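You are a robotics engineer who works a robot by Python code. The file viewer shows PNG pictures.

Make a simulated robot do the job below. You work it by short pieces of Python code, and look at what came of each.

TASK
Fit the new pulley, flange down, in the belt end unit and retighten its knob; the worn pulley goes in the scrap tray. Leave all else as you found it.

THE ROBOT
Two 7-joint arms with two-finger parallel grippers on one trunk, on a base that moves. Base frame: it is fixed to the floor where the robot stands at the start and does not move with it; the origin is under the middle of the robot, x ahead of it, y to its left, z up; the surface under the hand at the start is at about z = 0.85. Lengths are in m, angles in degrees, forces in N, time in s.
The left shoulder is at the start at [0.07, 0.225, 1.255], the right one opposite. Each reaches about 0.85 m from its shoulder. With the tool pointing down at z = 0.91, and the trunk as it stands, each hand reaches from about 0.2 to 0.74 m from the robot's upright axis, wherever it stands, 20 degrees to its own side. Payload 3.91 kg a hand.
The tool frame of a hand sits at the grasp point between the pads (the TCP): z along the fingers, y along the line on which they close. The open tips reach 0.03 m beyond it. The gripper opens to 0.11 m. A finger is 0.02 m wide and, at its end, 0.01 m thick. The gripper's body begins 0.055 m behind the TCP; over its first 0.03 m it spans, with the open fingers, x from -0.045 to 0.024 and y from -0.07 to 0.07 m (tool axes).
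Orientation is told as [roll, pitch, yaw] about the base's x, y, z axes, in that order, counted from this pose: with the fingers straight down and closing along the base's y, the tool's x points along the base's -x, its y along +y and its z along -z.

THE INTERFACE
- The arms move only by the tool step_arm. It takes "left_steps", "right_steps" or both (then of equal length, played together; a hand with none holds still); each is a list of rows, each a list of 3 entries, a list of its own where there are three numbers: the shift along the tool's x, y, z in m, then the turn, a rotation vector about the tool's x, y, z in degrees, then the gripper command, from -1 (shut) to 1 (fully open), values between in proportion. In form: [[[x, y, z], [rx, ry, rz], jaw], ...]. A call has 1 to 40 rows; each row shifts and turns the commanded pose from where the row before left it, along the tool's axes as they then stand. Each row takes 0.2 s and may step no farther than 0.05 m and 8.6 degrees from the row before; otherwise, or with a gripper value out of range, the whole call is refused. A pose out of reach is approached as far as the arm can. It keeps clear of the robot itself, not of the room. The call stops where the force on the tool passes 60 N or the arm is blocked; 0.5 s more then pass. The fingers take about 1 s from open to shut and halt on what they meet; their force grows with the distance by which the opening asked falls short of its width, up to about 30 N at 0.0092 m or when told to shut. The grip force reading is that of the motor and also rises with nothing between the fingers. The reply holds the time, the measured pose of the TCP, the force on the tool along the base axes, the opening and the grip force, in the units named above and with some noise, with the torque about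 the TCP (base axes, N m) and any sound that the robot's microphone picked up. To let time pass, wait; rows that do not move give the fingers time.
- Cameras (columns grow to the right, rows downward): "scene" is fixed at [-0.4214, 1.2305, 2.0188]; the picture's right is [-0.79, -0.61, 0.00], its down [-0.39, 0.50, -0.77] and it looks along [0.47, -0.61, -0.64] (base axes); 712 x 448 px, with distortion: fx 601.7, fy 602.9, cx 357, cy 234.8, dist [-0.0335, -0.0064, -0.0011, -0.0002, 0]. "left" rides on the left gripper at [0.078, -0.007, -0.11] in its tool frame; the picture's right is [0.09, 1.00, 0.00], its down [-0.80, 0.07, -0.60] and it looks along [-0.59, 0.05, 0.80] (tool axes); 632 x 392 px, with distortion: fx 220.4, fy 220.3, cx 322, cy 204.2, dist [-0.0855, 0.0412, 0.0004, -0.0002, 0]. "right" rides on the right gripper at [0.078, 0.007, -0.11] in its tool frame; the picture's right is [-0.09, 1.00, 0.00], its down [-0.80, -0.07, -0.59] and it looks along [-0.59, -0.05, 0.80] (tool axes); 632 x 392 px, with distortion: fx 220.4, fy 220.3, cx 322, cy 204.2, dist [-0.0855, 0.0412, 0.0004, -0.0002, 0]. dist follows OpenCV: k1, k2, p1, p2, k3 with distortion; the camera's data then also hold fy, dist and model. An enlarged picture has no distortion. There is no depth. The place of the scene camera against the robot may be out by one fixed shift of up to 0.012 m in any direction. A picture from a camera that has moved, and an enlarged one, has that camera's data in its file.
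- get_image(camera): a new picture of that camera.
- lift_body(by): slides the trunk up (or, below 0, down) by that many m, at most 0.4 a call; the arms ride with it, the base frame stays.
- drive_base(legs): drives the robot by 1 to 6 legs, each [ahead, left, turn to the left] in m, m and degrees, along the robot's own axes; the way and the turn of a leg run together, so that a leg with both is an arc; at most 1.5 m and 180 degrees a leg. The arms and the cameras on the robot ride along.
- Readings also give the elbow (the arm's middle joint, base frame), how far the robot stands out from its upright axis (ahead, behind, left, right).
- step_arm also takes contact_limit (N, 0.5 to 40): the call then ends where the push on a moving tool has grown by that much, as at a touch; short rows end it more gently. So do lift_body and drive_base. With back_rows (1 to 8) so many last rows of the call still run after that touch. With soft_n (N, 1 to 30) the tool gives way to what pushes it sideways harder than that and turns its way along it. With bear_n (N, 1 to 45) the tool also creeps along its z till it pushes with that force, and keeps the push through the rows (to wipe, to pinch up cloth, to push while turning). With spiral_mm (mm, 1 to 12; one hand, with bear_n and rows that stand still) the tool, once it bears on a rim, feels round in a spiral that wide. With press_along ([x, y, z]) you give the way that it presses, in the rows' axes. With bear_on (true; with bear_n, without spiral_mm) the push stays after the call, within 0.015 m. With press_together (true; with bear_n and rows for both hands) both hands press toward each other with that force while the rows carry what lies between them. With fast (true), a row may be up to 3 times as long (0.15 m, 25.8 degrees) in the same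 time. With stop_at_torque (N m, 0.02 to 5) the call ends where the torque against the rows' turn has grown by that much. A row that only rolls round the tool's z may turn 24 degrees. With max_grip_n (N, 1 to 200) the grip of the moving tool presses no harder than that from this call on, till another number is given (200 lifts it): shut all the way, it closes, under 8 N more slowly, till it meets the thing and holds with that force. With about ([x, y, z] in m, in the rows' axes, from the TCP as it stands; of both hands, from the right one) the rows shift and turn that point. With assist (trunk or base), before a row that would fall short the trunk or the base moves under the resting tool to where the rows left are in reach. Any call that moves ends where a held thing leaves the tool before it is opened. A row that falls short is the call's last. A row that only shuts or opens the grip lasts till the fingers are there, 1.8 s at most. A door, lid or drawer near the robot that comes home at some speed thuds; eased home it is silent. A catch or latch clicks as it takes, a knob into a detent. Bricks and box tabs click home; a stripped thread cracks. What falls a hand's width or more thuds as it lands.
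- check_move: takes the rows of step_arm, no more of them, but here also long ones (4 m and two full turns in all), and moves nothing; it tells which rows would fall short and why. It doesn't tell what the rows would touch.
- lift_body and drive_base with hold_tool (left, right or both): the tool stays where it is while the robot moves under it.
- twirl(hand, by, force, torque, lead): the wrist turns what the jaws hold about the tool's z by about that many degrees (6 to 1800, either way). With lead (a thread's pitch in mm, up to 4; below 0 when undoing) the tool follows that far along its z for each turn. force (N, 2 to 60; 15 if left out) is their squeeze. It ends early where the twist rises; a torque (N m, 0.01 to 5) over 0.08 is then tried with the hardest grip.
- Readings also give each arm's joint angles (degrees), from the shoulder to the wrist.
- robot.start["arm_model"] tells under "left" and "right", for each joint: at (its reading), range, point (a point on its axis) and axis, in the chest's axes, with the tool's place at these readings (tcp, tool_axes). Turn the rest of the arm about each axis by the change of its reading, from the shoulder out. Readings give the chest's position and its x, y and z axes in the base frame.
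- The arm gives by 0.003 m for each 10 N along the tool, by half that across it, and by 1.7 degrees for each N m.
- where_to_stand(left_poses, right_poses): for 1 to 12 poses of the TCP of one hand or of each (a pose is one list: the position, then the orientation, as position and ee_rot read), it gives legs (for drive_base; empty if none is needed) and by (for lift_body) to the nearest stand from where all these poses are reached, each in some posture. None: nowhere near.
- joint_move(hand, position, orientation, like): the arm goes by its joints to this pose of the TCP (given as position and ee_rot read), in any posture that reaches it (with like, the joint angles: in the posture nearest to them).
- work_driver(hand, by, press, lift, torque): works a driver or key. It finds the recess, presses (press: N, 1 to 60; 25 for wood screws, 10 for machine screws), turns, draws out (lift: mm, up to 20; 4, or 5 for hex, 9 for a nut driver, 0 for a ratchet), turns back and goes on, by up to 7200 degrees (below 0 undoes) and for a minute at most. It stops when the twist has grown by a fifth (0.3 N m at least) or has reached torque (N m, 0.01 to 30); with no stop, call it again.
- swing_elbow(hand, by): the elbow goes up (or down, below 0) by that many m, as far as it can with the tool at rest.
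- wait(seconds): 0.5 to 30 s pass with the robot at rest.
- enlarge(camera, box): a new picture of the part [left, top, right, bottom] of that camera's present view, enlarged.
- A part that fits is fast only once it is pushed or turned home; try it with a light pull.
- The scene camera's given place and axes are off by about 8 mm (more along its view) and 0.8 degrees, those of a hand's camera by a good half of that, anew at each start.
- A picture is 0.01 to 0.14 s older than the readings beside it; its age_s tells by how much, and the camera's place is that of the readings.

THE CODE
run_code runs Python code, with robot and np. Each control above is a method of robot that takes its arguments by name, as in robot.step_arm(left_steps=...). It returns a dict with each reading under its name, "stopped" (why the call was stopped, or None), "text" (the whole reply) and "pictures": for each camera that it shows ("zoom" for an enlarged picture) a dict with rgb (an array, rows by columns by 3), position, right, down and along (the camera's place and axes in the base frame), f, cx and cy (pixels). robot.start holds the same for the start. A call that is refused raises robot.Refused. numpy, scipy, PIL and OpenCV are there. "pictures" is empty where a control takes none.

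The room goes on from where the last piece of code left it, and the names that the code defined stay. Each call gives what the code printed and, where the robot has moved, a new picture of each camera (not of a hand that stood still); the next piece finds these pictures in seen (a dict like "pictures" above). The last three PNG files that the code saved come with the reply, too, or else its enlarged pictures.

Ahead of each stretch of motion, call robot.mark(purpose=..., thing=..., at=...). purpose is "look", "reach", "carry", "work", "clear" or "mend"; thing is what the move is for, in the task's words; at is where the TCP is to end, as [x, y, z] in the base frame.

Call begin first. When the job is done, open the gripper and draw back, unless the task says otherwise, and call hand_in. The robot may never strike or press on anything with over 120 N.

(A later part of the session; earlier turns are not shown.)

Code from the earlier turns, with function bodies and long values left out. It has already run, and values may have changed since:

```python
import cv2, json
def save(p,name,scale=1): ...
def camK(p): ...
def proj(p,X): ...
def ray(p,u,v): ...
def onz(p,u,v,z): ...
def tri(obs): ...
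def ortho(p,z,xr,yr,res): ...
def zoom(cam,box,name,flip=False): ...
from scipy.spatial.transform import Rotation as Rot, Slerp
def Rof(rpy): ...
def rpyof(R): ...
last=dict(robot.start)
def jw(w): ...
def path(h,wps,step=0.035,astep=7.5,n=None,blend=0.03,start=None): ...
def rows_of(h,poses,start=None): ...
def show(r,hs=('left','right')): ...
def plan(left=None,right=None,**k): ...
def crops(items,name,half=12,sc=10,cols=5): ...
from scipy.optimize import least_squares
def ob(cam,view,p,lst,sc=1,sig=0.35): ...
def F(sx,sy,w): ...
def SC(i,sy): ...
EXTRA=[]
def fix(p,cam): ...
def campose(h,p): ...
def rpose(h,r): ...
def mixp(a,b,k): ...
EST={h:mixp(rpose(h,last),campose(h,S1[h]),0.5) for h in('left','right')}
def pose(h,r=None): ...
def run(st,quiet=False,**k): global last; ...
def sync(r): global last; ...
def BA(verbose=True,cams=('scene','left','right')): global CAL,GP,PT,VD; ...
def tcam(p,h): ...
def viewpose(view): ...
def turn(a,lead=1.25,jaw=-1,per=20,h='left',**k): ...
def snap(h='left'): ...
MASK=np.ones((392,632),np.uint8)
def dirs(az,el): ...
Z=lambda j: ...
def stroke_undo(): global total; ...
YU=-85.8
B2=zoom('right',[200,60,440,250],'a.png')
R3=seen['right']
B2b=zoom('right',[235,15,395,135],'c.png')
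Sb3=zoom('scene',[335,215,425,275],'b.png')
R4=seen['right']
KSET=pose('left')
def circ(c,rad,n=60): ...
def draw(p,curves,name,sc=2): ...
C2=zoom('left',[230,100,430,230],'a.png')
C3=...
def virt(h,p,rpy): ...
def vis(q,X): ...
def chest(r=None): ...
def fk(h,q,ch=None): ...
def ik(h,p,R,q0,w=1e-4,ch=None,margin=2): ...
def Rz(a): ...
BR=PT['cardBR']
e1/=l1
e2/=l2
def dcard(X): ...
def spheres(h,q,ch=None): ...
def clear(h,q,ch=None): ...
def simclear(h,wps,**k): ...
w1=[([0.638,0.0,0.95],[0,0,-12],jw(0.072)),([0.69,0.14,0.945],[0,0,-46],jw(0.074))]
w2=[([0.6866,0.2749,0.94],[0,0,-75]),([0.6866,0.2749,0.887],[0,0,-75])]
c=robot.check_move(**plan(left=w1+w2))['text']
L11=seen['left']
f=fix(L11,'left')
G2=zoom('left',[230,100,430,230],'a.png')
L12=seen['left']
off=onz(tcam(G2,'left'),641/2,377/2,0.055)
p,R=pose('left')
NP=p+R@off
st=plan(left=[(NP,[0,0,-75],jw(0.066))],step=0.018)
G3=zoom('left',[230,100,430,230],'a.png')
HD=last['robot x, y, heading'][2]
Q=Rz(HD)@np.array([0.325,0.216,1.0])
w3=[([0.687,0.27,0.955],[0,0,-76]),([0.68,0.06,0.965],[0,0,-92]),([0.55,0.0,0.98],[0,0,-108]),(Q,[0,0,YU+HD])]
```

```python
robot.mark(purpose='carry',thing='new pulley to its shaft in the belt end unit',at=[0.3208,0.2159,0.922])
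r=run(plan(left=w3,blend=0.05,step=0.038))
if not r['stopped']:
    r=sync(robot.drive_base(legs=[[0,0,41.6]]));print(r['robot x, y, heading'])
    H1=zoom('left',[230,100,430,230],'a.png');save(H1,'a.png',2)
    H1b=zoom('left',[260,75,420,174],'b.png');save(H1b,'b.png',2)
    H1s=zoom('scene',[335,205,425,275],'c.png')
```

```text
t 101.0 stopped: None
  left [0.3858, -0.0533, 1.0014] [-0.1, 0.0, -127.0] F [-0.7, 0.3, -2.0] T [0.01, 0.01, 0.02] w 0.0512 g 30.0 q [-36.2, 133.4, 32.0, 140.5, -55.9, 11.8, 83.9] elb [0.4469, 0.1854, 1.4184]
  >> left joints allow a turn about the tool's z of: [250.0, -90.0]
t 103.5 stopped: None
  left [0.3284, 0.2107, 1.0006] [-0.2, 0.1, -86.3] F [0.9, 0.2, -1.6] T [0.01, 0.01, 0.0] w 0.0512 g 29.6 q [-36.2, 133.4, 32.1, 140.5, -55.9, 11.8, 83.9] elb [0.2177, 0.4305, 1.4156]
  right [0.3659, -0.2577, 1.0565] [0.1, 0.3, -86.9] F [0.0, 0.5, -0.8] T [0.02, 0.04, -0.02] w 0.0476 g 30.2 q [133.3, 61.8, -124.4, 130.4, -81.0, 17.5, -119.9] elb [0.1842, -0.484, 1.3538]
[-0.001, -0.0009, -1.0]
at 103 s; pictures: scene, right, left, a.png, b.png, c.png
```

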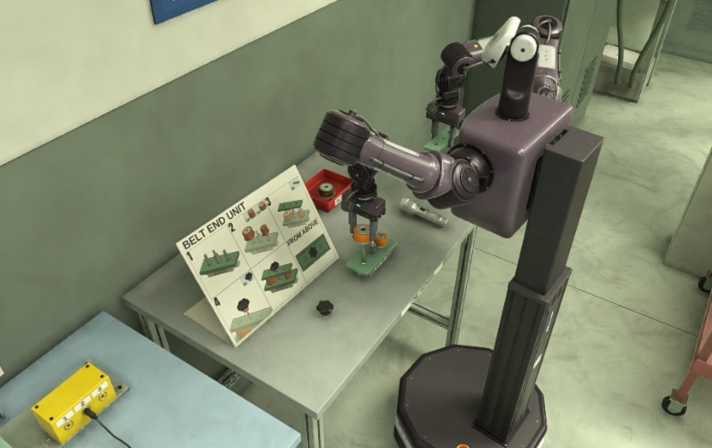

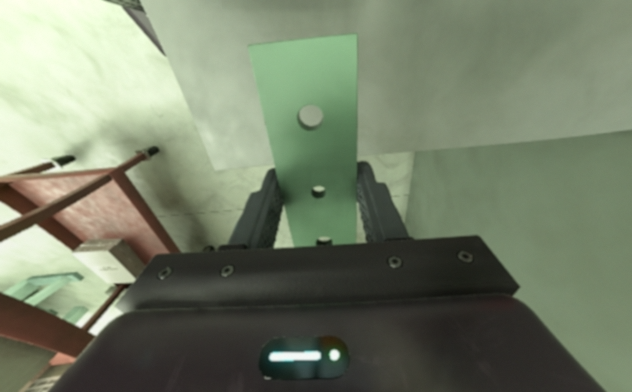

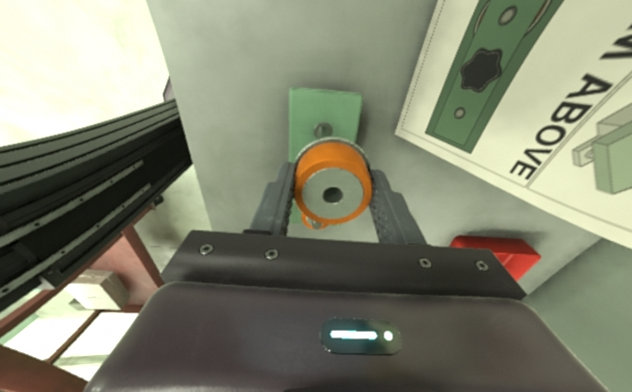

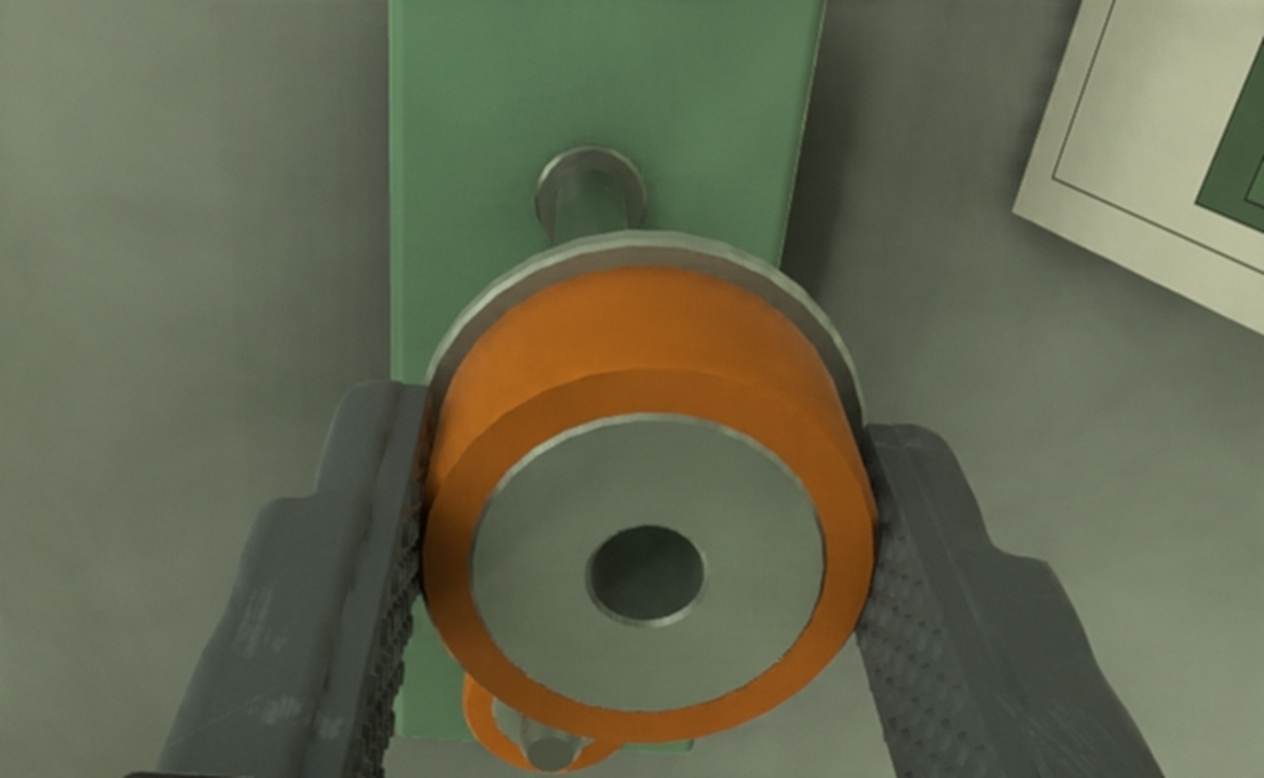

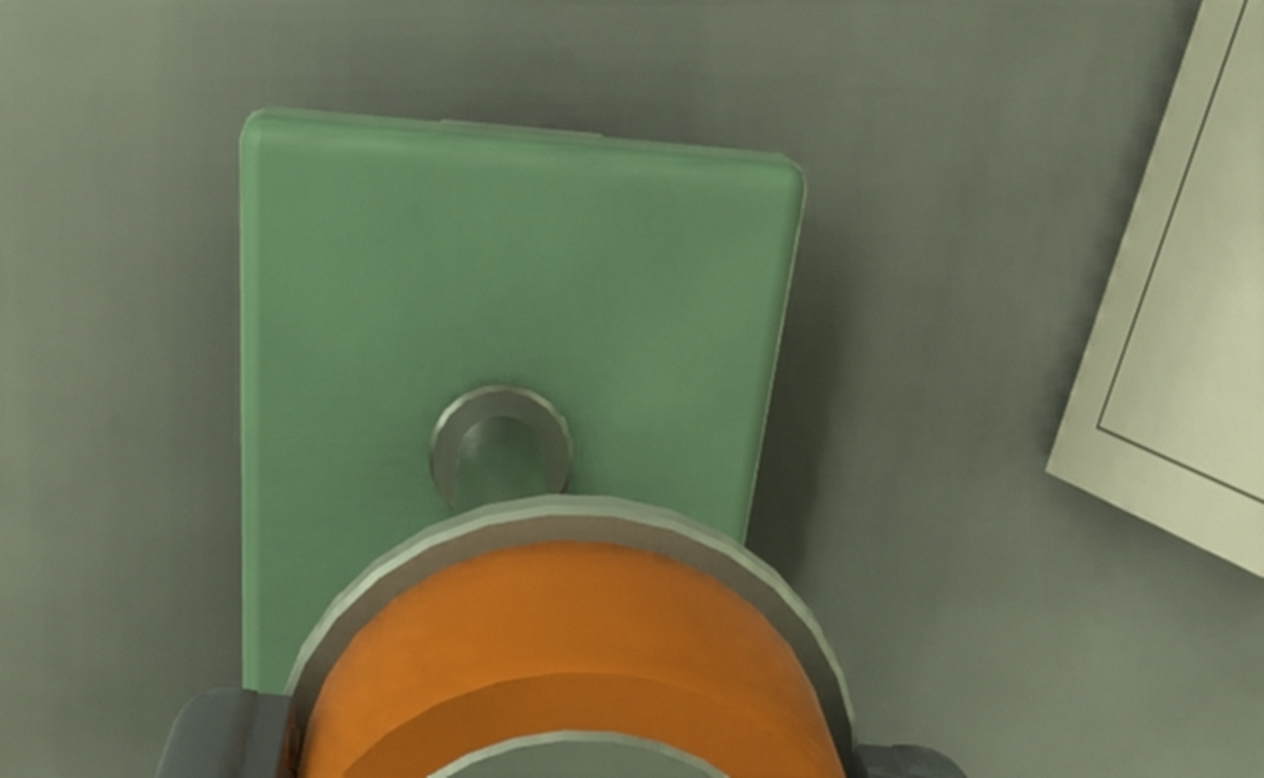

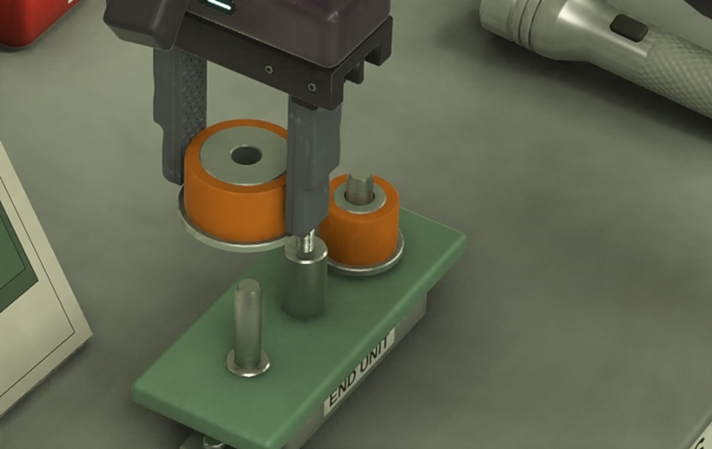

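```python
L13=seen['left']
ob('left',13,H1,[('ss',549,751),('cardBR',1013,212)],2,0.25)
ob('left',13,H1b,[('wash',502,457)],2,0.3)
ob('scene',0,H1s,[('wash',248,362)],1,0.3)
EXTRA.append(lambda P:(P['wash']-P['sb'])[:2]/0.0001)
BA(False)
p,R=viewpose(('left',13));print('tool',p,rpyof(R),'EST',EST['left'][0],rpyof(EST['left'][1]),PT['sb'],PT['wash'],R.T@(PT['sb']-p))
print('bore in tool new',onz(tcam(H1,'left'),648/2,577/2,0.0075),'old',onz(tcam(C3,'left'),650/2,574/2,0.007),'shaft old',onz(tcam(C2,'left'),655/2,645/2,-0.0063))
EST['left']=(p,mixp((p,R),EST['left'],0.4)[1])
PB=np.array([*PT['sb'][:2],0.971])
r=run(plan(left=[(PB,[0,0,YU])],step=0.015))
H2=zoom('left',[230,100,430,230],'a.png');save(H2,'a.png',2)
H2s=zoom('scene',[340,215,400,270],'b.png');save(H2s,'b.png',2)
```

```text
tool [0.3277 0.2109 1.003 ] [ -0.1024   0.0931 -86.2609] EST [0.3284 0.2107 1.0006] [ -0.2   0.1 -86.3] [0.3208 0.216  0.9281] [0.3208 0.216  0.884 ] [ 0.0054 -0.0064  0.0749]
bore in tool new [-0.0005  0.0003  0.0075] old [0.0003 0.0004 0.007 ] shaft old [ 0.0004  0.0004 -0.0063]
t 104.5 stopped: None
  left [0.3195, 0.2165, 0.9694] [-0.3, 0.2, -85.8] F [-0.7, 0.5, -1.3] T [0.02, -0.03, 0.02] w 0.0512 g 30.0 q [-41.9, 133.9, 29.3, 140.0, -52.9, 4.9, 83.3] elb [0.2333, 0.4312, 1.4057]
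  >> left joints allow a turn about the tool's z of: [250.0, -90.0]
at 104 s; pictures: scene, left, a.png, b.png
```

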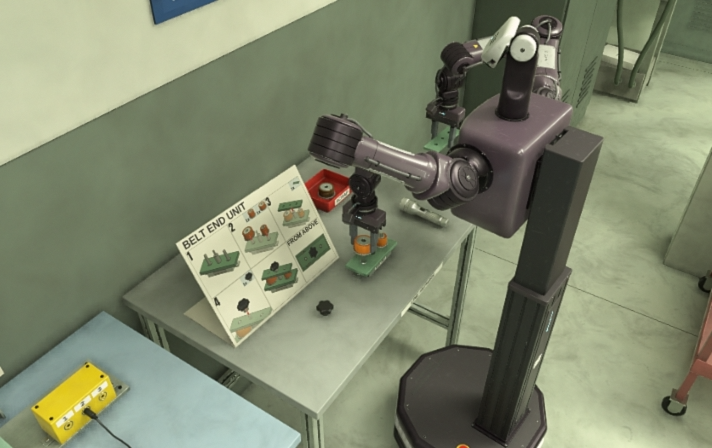

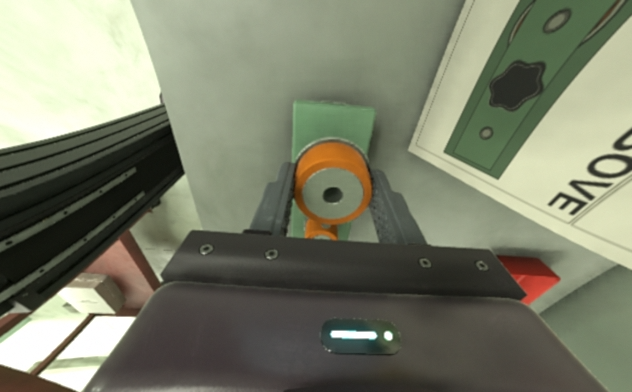

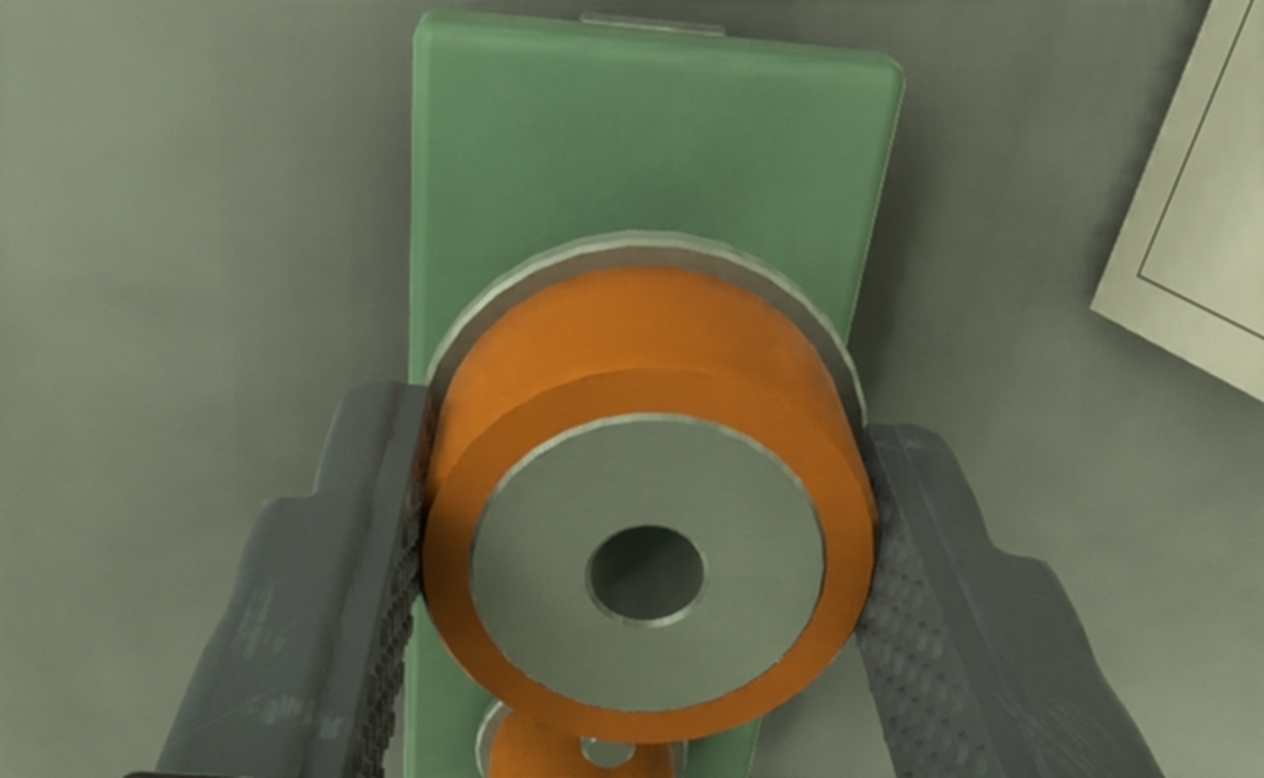

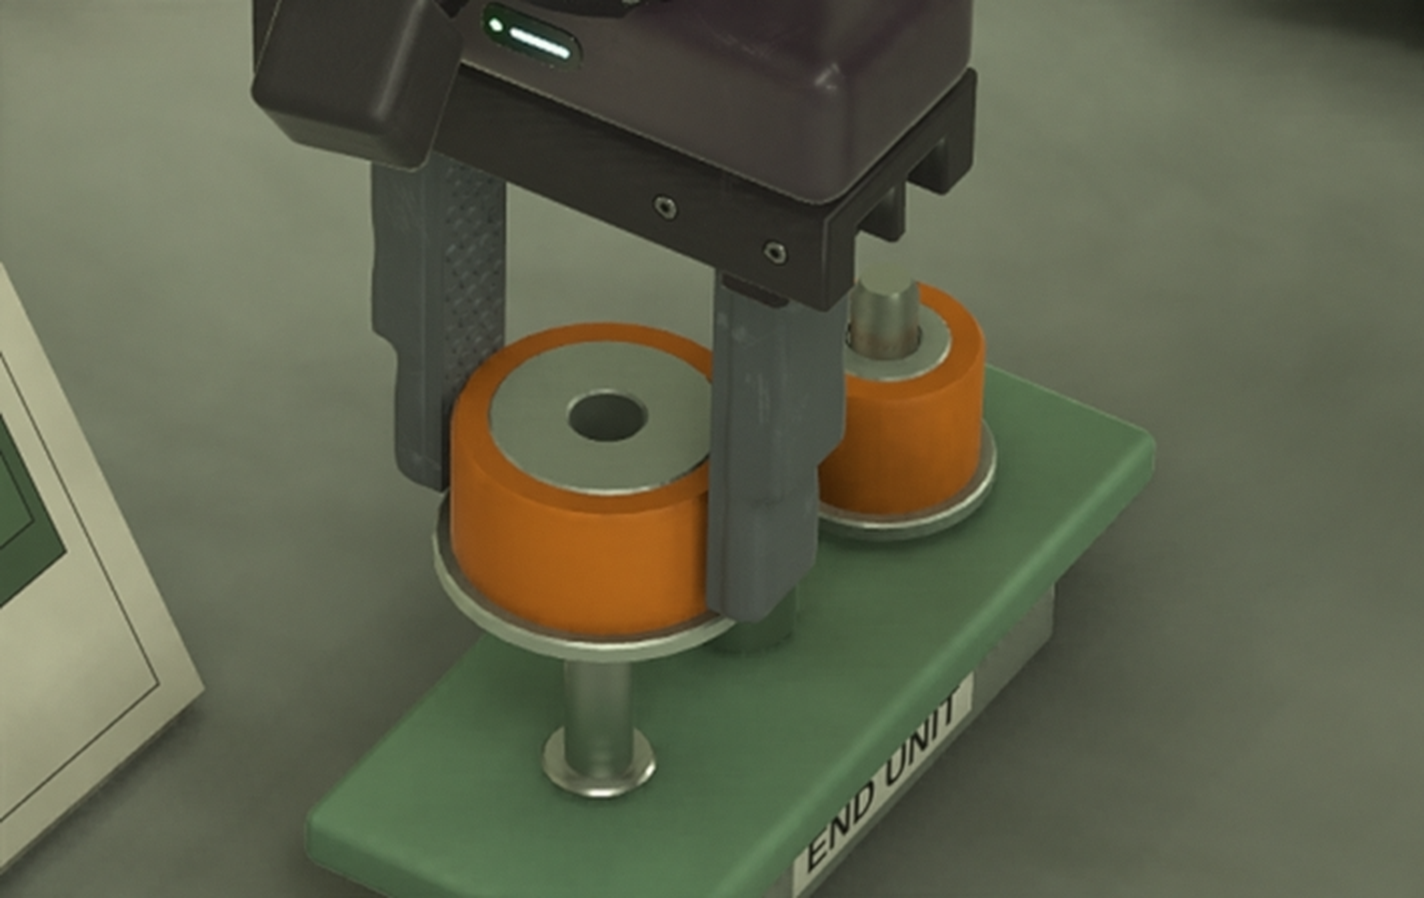

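```python
ob('left',14,H2,[('stud',608,750),('cardBR',1090,308)],2,0.25)
BA(False)
p,R=viewpose(('left',14));print('tool',p,rpyof(R),'shaft in tool',R.T@(PT['sb']-p))
b=onz(fix(H2s,'scene'),608/2,415/2,p[2]-0.0075);print('bore by scene',b,b-PT['sb'],onz(fix(H2s,'scene'),599/2,759/2,PT['wash'][2]))
EST['left']=(p,mixp((p,R),EST['left'],0.5)[1])
T=np.array([PT['sb'][0],PT['sb'][1]+0.0005,0])
st=plan(left=[(T+[0,0,0.967],[0,0,YU])],n=1)
st['left_steps']+=[[[0,0,0.005],[0,0,0],-1]]*8+[[[0,0,0.002],[0,0,0],-1]]*6
r=run(st,contact_limit=6)
H3=zoom('left',[230,100,430,230],'a.png');save(H3,'a.png',2)
H3s=zoom('scene',[335,215,425,275],'b.png');save(H3s,'b.png',2)
```

```text
tool [0.3204 0.2156 0.9687] [ -0.0884   0.0962 -85.7728] shaft in tool [0.0002 0.0006 0.0405]
bore by scene [0.3205 0.2157 0.9612] [-0.0003 -0.0002  0.033 ] [0.3208 0.216  0.8841]
t 107.8 stopped: stopped in row 14 (left hand): the force on the tool changed by as much as was asked; the commanded pose now lies on the row's line, as far along as the tool got
  left [0.3213, 0.218, 0.9225] [0.3, 0.0, -85.9] F [0.7, -0.4, -0.4] T [0.01, 0.01, 0.0] w 0.0512 g 30.5 q [-51.4, 136.2, 27.3, 136.4, -47.8, -3.3, 81.3] elb [0.2626, 0.4233, 1.3812]
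  >> left joints allow a turn about the tool's z of: [250.0, -90.0]
  >> stopped in row 14 (left hand): the force on the tool changed by as much as was asked; the commanded pose now lies on the row's line, as far along as the tool got
at 108 s; pictures: scene, left, a.png, b.png
```

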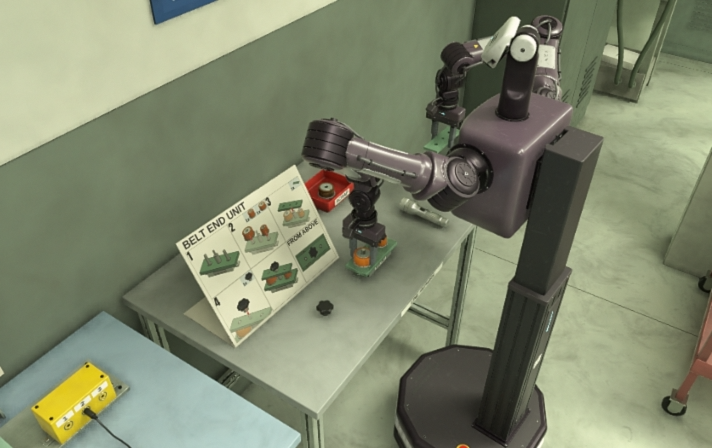

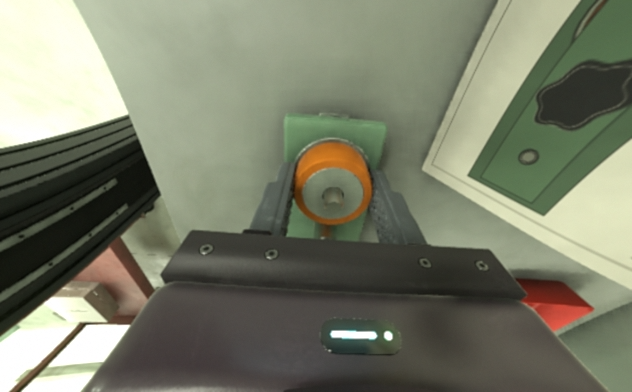

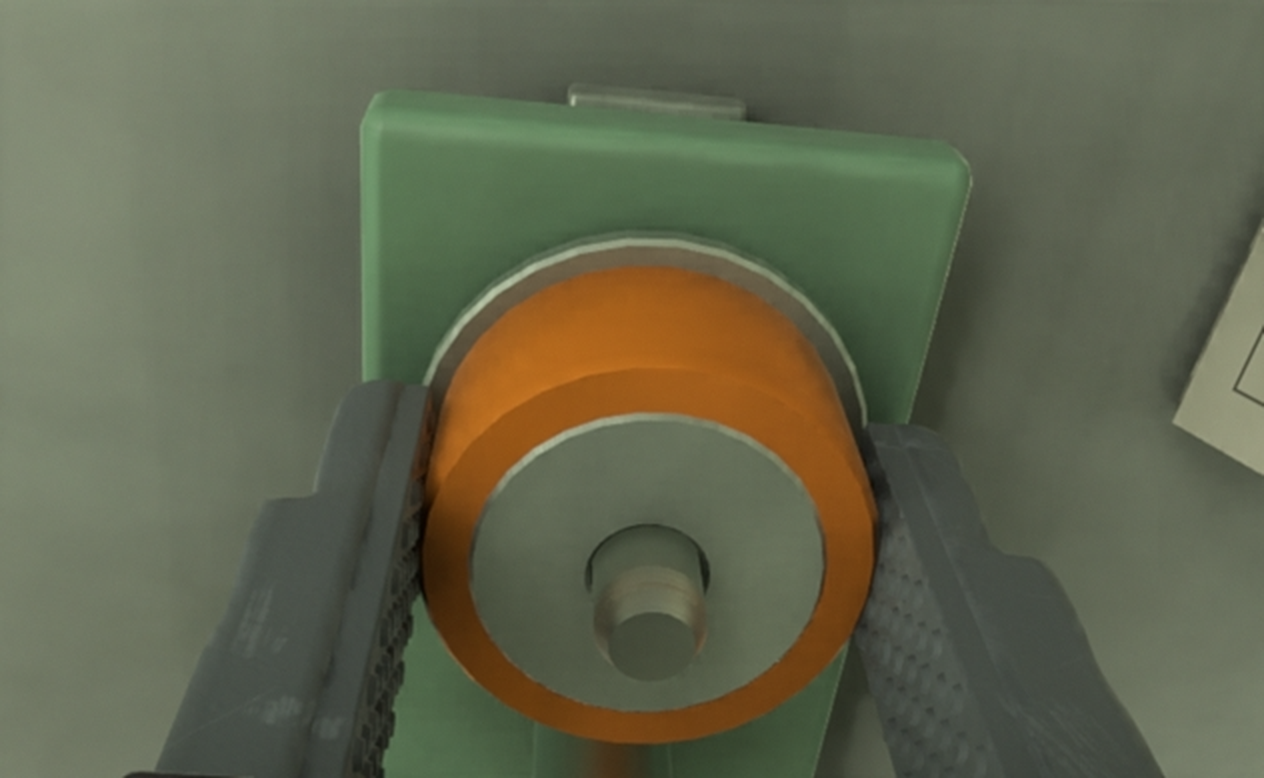

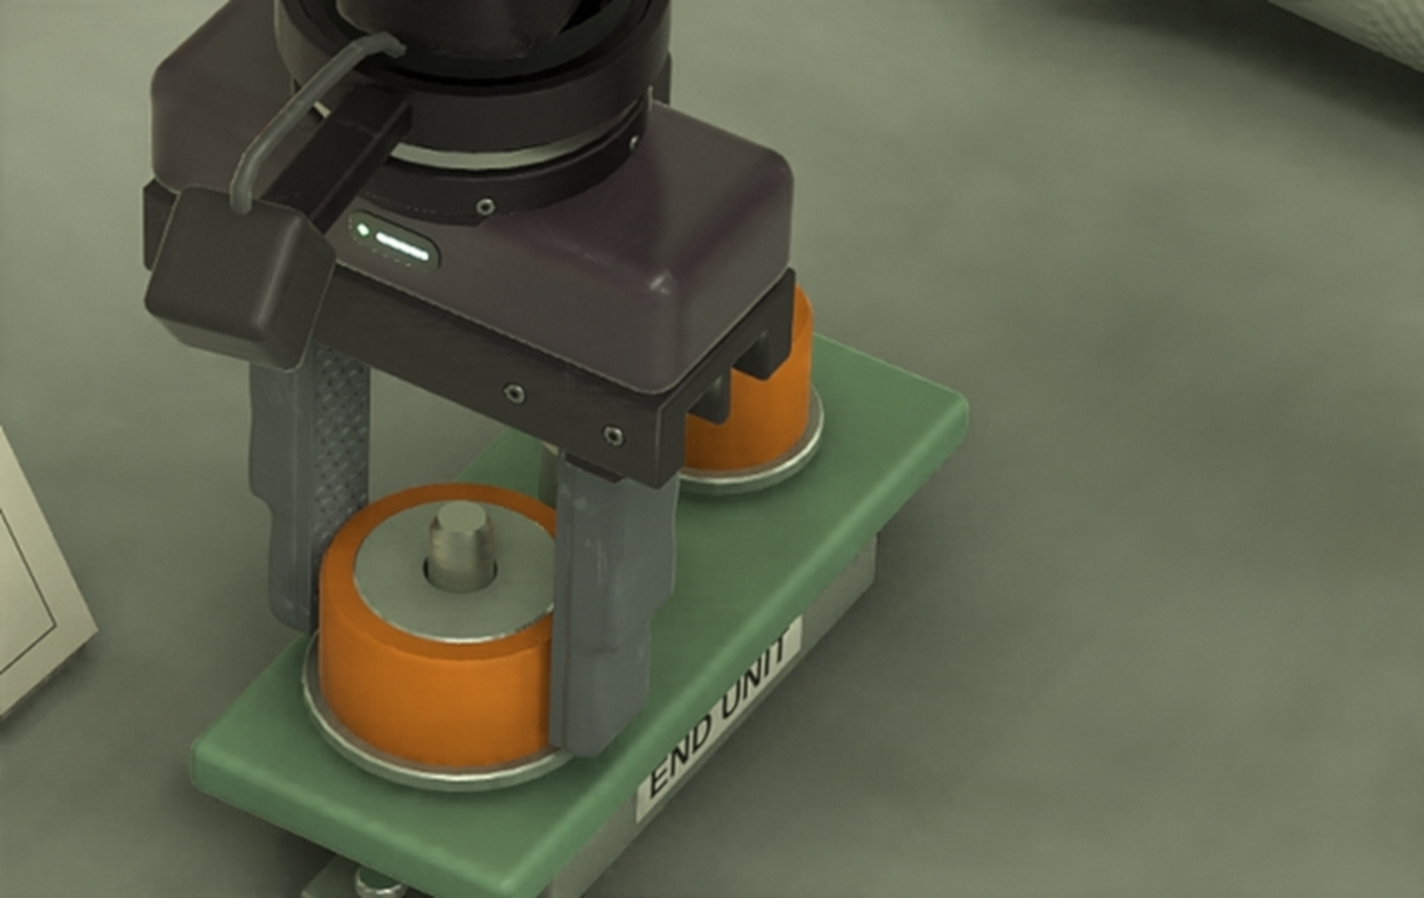

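```python
robot.mark(purpose='clear',thing='new pulley',at=[0.321,0.22,0.975])
r=run({'left_steps':[Z(jw(0.068))]})
print(KSET[0],rpyof(KSET[1]))
KT=np.array([0.3000,0.4097,0.8875])
st=plan(left=[([0.32,0.225,0.985],[0,0,-80]),([0.302,0.39,0.965],[0,0,-22]),(KT+[0,0,0.05],[0,0,-15.2],jw(0.064))],
        right=[([0.335,0.05,1.015],[0,0,YU]),([0.3244,0.1700,0.98],[0,0,-85.77])])
c=robot.check_move(**st)['text'];print(c,len(st['left_steps']))
if c.startswith('every'):
    robot.mark(purpose='carry',thing='top plate back onto the belt end unit',at=[0.3244,0.170,0.939])
    r=run(st)
    J1=zoom('right',[200,60,440,250],'a.png');save(J1,'a.png',2)
    J1s=zoom('scene',[335,215,425,275],'b.png')
    J1l=zoom('left',[250,125,420,230],'c.png')
```

```text
t 108.5 stopped: None
  left [0.321, 0.2178, 0.922] [0.3, 0.0, -85.9] F [0.1, 0.4, 0.0] T [0.02, 0.01, 0.0] w 0.0684 g 0.0 q [-51.6, 136.3, 27.3, 136.4, -47.8, -3.4, 81.4] elb [0.2626, 0.4233, 1.3812]
  >> left joints allow a turn about the tool's z of: [250.0, -90.0]
[0.2998 0.4098 0.8875] [  0.1  -0.  -15.2]
every row is in reach 13
t 113.1 stopped: None
  left [0.2994, 0.407, 0.9364] [0.0, 0.3, -15.2] F [0.2, -0.1, 0.0] T [-0.01, -0.02, 0.0] w 0.0644 g 0.1 q [8.5, 111.9, -34.7, 128.8, -57.3, 1.9, 106.6] elb [0.0798, 0.5044, 1.3575]
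  right [0.3242, 0.1687, 0.9766] [0.2, -0.2, -86.0] F [-0.4, -0.7, -2.5] T [0.03, 0.0, 0.01] w 0.0476 g 29.7 q [105.3, -19.7, -104.2, 87.1, -71.3, 14.9, -77.5] elb [0.3359, -0.1107, 1.3244]
  >> left joints allow a turn about the tool's z of: [290.0, -60.0]
  >> right joints allow a turn about the tool's z of: [250.0, -10.0]
at 113 s; pictures: scene, right, left, a.png, b.png, c.png
```

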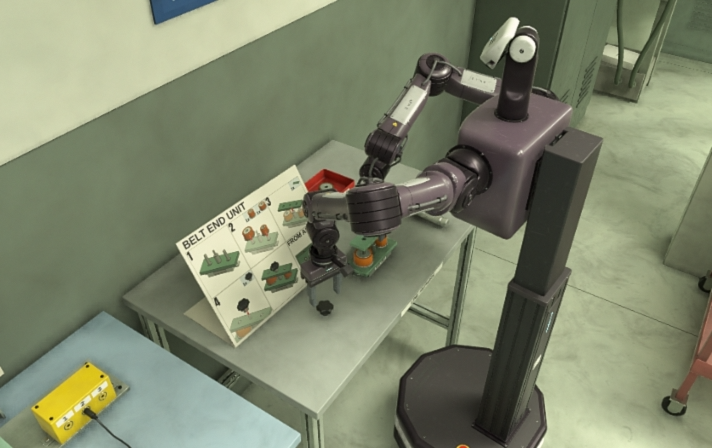

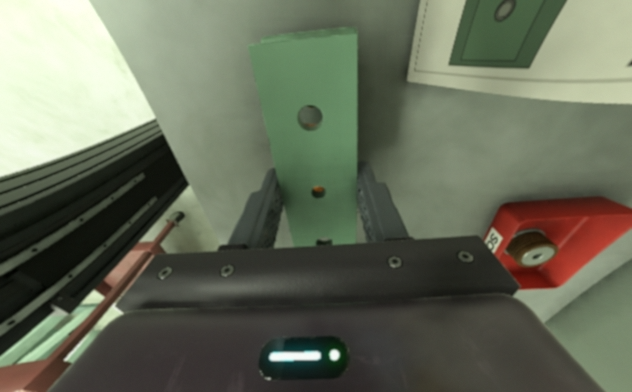

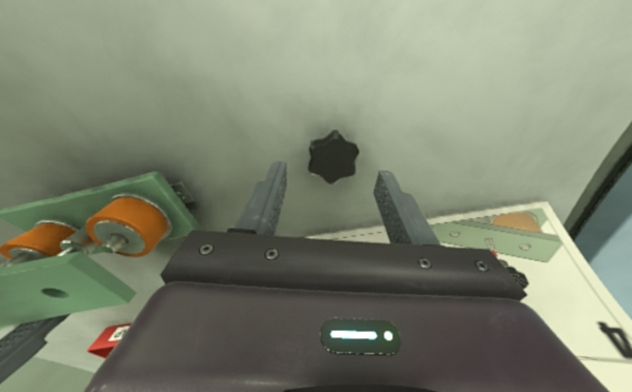

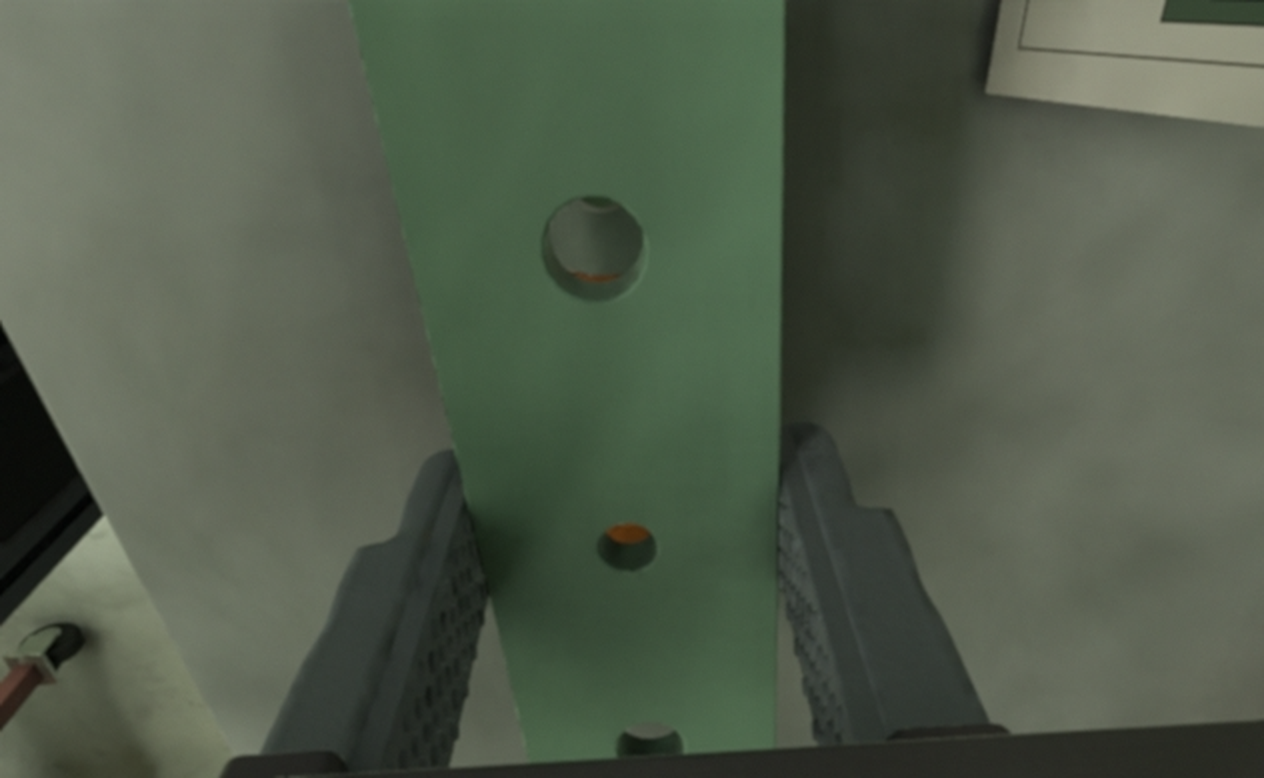

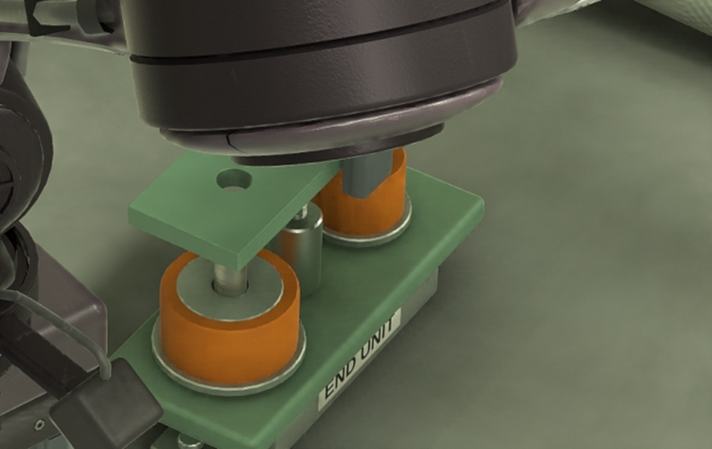

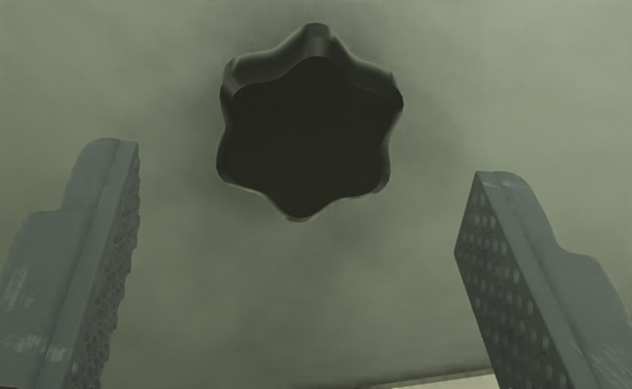

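```python
R15=seen['right'];L15=seen['left']
K1=zoom('left',[0,200,190,318],'a.png');save(K1,'a.png',2)
K2=zoom('right',[235,15,395,135],'b.png');save(K2,'b.png',2)
ob('right',3,B2,[('sb',597,251),('stud',630,594),('cardBR',1059,127)],2,0.25)
BA(False)
p3,Rr3=viewpose(('right',3));print('seated tool',p3,rpyof(Rr3),'stud in tool',Rr3.T@(PT['stud']-p3),'sb',Rr3.T@(PT['sb']-p3))
zp=(Rr3.T@(PT['hb']-p3))[2]
HC=onz(tcam(J1,'right'),627/2,547/2,zp);HB=onz(tcam(J1,'right'),594.5/2,249/2,zp);print('holes in tool',HC,HB)
def wcam(pic,h,p,R):
    q=tcam(pic,h);q2=dict(q);q2['position']=p+R@q['position']
    for k in('right','down','along'): q2[k]=R@q[k]
    return q2
nC=np.cross(e1,e2)
def track(h,ref,pr,Rr,cur,pc,Rc):
    # card-plane texture match
    a=np.arange(-0.005,0.20,0.0005);b=np.arange(-0.005,0.16,0.0005);A,B=np.meshgrid(a,b);X=BR+A.ravel()[:,None]*e1+B.ravel()[:,None]*e2
    def tex(pic,p,R):
        uv=proj(wcam(pic,h,p,R),X).astype(np.float32);u=uv[:,0].reshape(A.shape);v=uv[:,1].reshape(A.shape)
        return cv2.remap(cv2.cvtColor(pic['rgb'],cv2.COLOR_RGB2GRAY),u,v,cv2.INTER_CUBIC),cv2.remap(MASK,u,v,cv2.INTER_NEAREST)
    T0,m0=tex(ref,pr,Rr);T1,m1=tex(cur,pc,Rc);m=cv2.erode(m0*m1,np.ones((31,31)))
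    f0=cv2.goodFeaturesToTrack(T0,60,0.05,8,mask=m,blockSize=7);f1,ok,_=cv2.calcOpticalFlowPyrLK(T0,T1,f0,None,winSize=(21,21))
    f0=f0[ok[:,0]>0,0];f1=f1[ok[:,0]>0,0]
    W=lambda f:BR+(a[0]+f[:,:1]*0.0005)*e1+(b[0]+f[:,1:]*0.0005)*e2
    uv=proj(wcam(cur,h,pc,Rc),W(f1))
    def f(x): return np.concatenate([(proj(wcam(cur,h,pc+x[:3],Rot.from_rotvec(x[3:]).as_matrix()@Rc),W(f0))-uv).ravel()/0.4,x[3:]/np.radians(0.2)])
    s=least_squares(f,np.zeros(6),loss='soft_l1',x_scale=0.002);print('  n',len(f0),'rms',np.median(np.abs(s.fun))*0.4)
    return pc+s.x[:3],Rot.from_rotvec(s.x[3:]).as_matrix()@Rc
p4,Rr4=track('right',R3,p3,Rr3,R4,*campose('right',R4));print('lifted',p4,rpyof(Rr4))
pn,Rn=track('right',R3,p3,Rr3,R15,*campose('right',R15));print('now',pn,rpyof(Rn),campose('right',R15)[0],EST['right'][0])
print('hole by scene lifted',onz(fix(Sb3,'scene'),238.5,187,p4[2]-zp),'pred',p4+Rr4@HB)
print('hole by scene now',onz(fix(J1s,'scene'),234,179,pn[2]-zp),'pred',pn+Rn@HB)
```

```text
seated tool [0.3239 0.1701 0.9373] [ -0.1337  -0.1712 -85.7064] stud in tool [-0.0002  0.0004 -0.0018] sb [0.0459 0.0003 0.0089]
holes in tool [-0.0004 -0.0001  0.0109] [ 0.0456 -0.      0.0109]
  n 3 rms 0.09648340322631332
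lifted [0.3253 0.1677 0.9681] [ -0.3263   0.0586 -85.8032]
  n 3 rms 0.1096092871585199
now [0.3264 0.1683 0.9724] [  0.1115   0.0034 -85.9699] [0.3223 0.1682 0.9779] [0.3242 0.1687 0.9766]
hole by scene lifted [0.323  0.209  0.9572] pred [0.3219 0.2132 0.9572]
hole by scene now [0.324  0.2106 0.9615] pred [0.3232 0.2138 0.9615]
at 113 s; pictures: a.png, b.png
```

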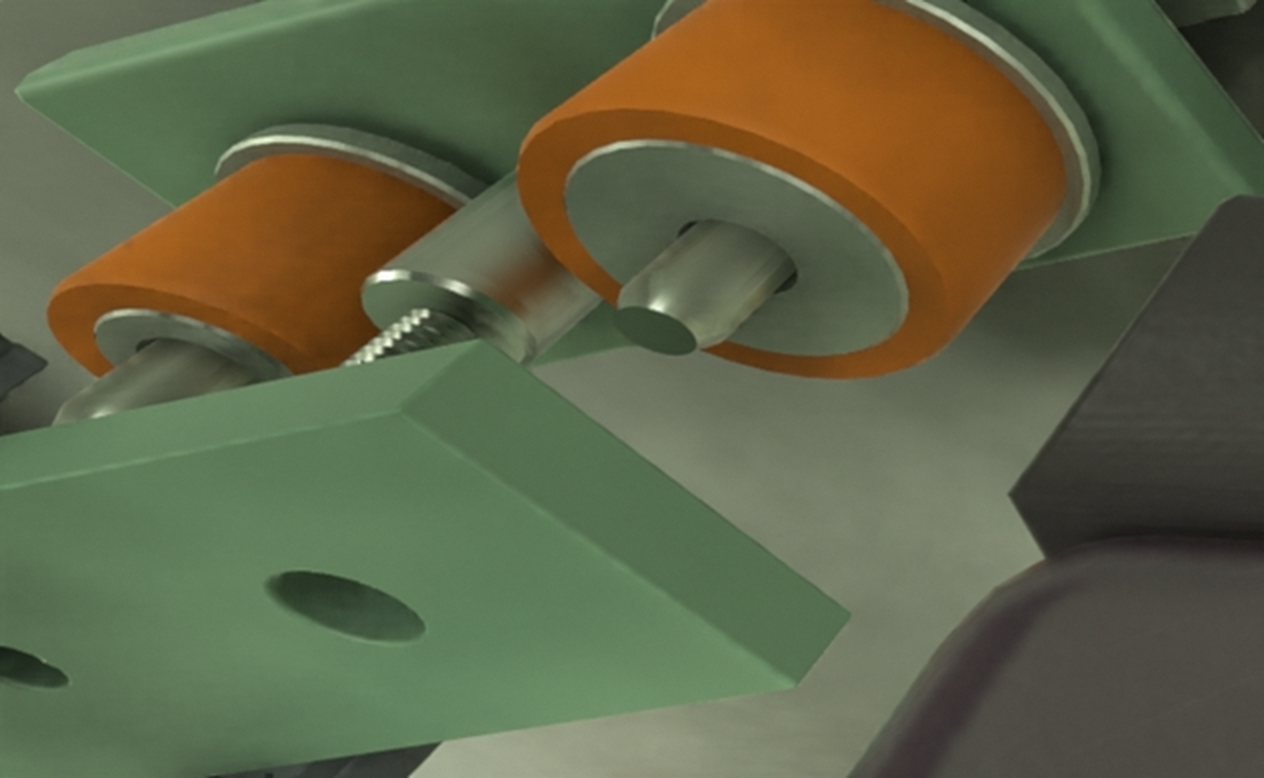

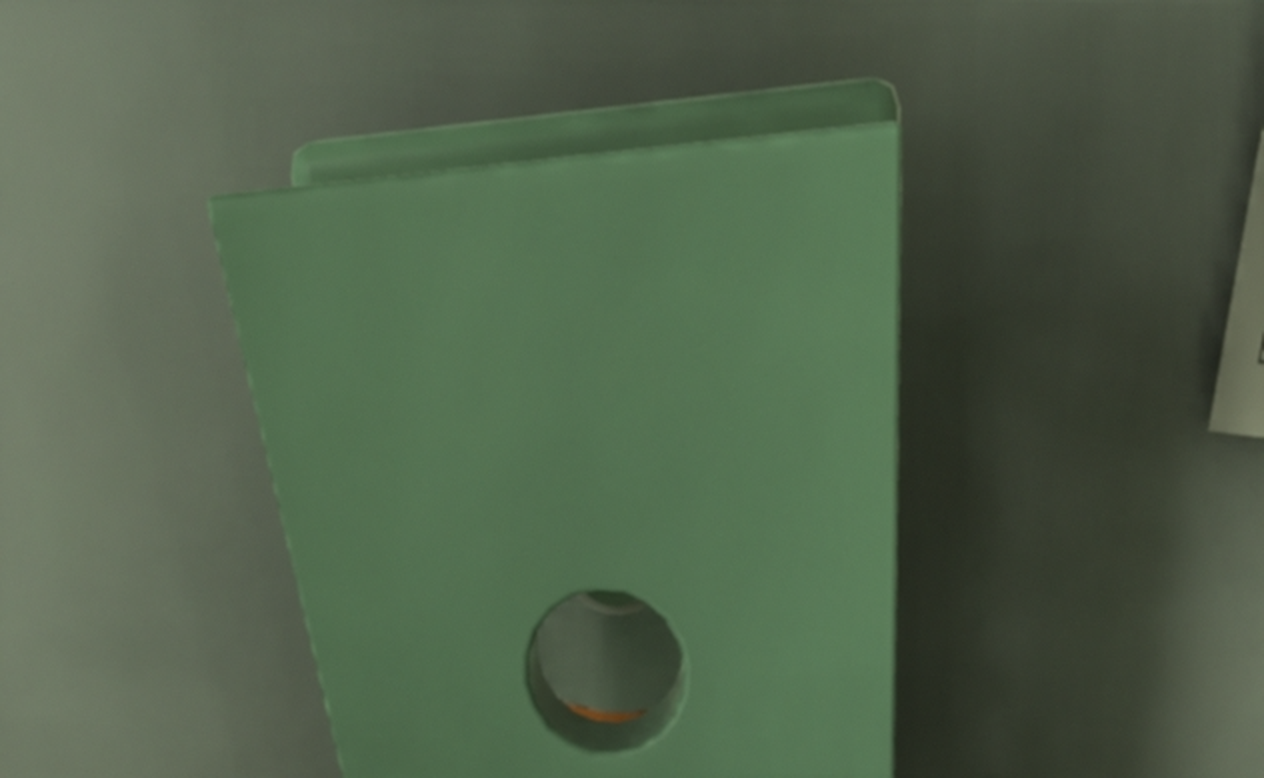

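```python
h2=lambda u,v:((u+.5)/2-.5,(v+.5)/2-.5)
tK=tcam(K2,'right');CF=onz(tK,*h2(897,121),zp);CN=onz(tK,*h2(208,199),zp)
w3c=wcam(B2b,'right',p3,Rr3);bc=[onz(w3c,112,72,0.880),onz(w3c,481.5,33.5,0.880)]
cBR=onz(wcam(B2,'right',p3,Rr3),*h2(1059,127),PT['cardBR'][2])
pl,Rl=mixp(campose('left',L15),EST['left'],0.5);pr,Rr=mixp(campose('right',R15),EST['right'],0.5);fs=fix(J1s,'scene')
soff=np.array(h2(461.5,517))-proj(fs,PT['sb'])[0];print('scene offset',soff)
def f(x):
    p=pr+x[:3];R=Rot.from_rotvec(x[3:6]).as_matrix()@Rr;P=np.array([p+R@a for a in(HB,CF,CN)])
    cl=wcam(K1,'left',pl+x[6:9],Rot.from_rotvec(x[9:]).as_matrix()@Rl)
    o=[(proj(fs,P)+soff-[[234,179],[128,208.5],[237,253.5]]).ravel()/1.0,
       (proj(cl,np.vstack([P,PT['sb']]))-[h2(346,606),h2(797,686),h2(403,411),h2(656,330)]).ravel()/1.5,
       (proj(wcam(K2,'right',p,R),np.array(bc))-[h2(299,149),h2(890,84)]).ravel()/1.5,
       (proj(wcam(J1,'right',p,R),cBR)-[h2(985,93)]).ravel()/0.7,
       x[:3]/0.001,x[3:6]/np.radians(0.17),x[6:9]/0.001,x[9:]/np.radians(0.17)]
    return np.concatenate(o)
s=least_squares(f,np.zeros(12),x_scale=0.002);print(s.fun.round(1),np.sqrt(np.diag(np.linalg.inv(s.jac.T@s.jac)))[:6])
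pn=pr+s.x[:3];Rn=Rot.from_rotvec(s.x[3:6]).as_matrix()@Rr
print(pn,rpyof(Rn),'centre hole - stud',pn+Rn@HC-PT['stud'],'big',pn+Rn@HB-PT['sb'])
EST['left']=(pl+s.x[6:9],Rot.from_rotvec(s.x[9:]).as_matrix()@Rl)
```

```text
scene offset [-0.6317 -0.4611]
[-0.9  0.3 -0.8 -2.9  0.9  0.5  1.4  0.5  0.2 -0.4 -1.1 -0.9 -0.7  0.7
  0.1  0.4  0.7  0.4  0.6 -0.7  1.   0.8 -0.8 -0.3 -1.1 -0.2 -1.3 -0.7
 -0.4  0.   0.2  0.1] [0.0003 0.0002 0.0003 0.0022 0.0019 0.002 ]
[0.3243 0.1693 0.9764] [  0.3372  -0.1934 -85.991 ] centre hole - stud [-0.0001 -0.0011  0.0264] big [ 0.0004 -0.0011  0.037 ]
at 113 s; pictures: none, as the robot has not moved
```

```python
EST['right']=(pn,Rn)
Rt=Rof([0,-0.1,-85.77]);pt=PT['stud']-Rt@HC;pt[2]=0.964
st=plan(right=[(pt,Rt)],n=2)
st['right_steps']+=[[[0,0,0.003],[0,0,0],-1]]*8+[[[0,0,0.002],[0,0,0],-1]]*4
print(robot.check_move(**st)['text'])
r=run(st,contact_limit=6)
J2=zoom('right',[200,60,440,250],'a.png');save(J2,'a.png',2)
J2s=zoom('scene',[335,215,425,275],'b.png')
K3=zoom('left',[0,200,190,318],'c.png')
```

```text
every row is in reach
t 116.8 stopped: stopped in row 14 (right hand): the force on the tool changed by as much as was asked; the commanded pose now lies on the row's line, as far along as the tool got
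  right [0.3254, 0.1709, 0.937] [-0.4, 0.1, -85.7] F [-1.7, -0.3, -0.8] T [-0.03, 0.01, -0.08] w 0.0476 g 30.7 q [98.3, -20.6, -106.6, 83.6, -71.2, 10.1, -80.5] elb [0.3399, -0.1073, 1.2881]
  >> right joints allow a turn about the tool's z of: [260.0, 0.0]
  >> stopped in row 14 (right hand): the force on the tool changed by as much as was asked; the commanded pose now lies on the row's line, as far along as the tool got
at 117 s; pictures: scene, right, a.png, b.png, c.png
```

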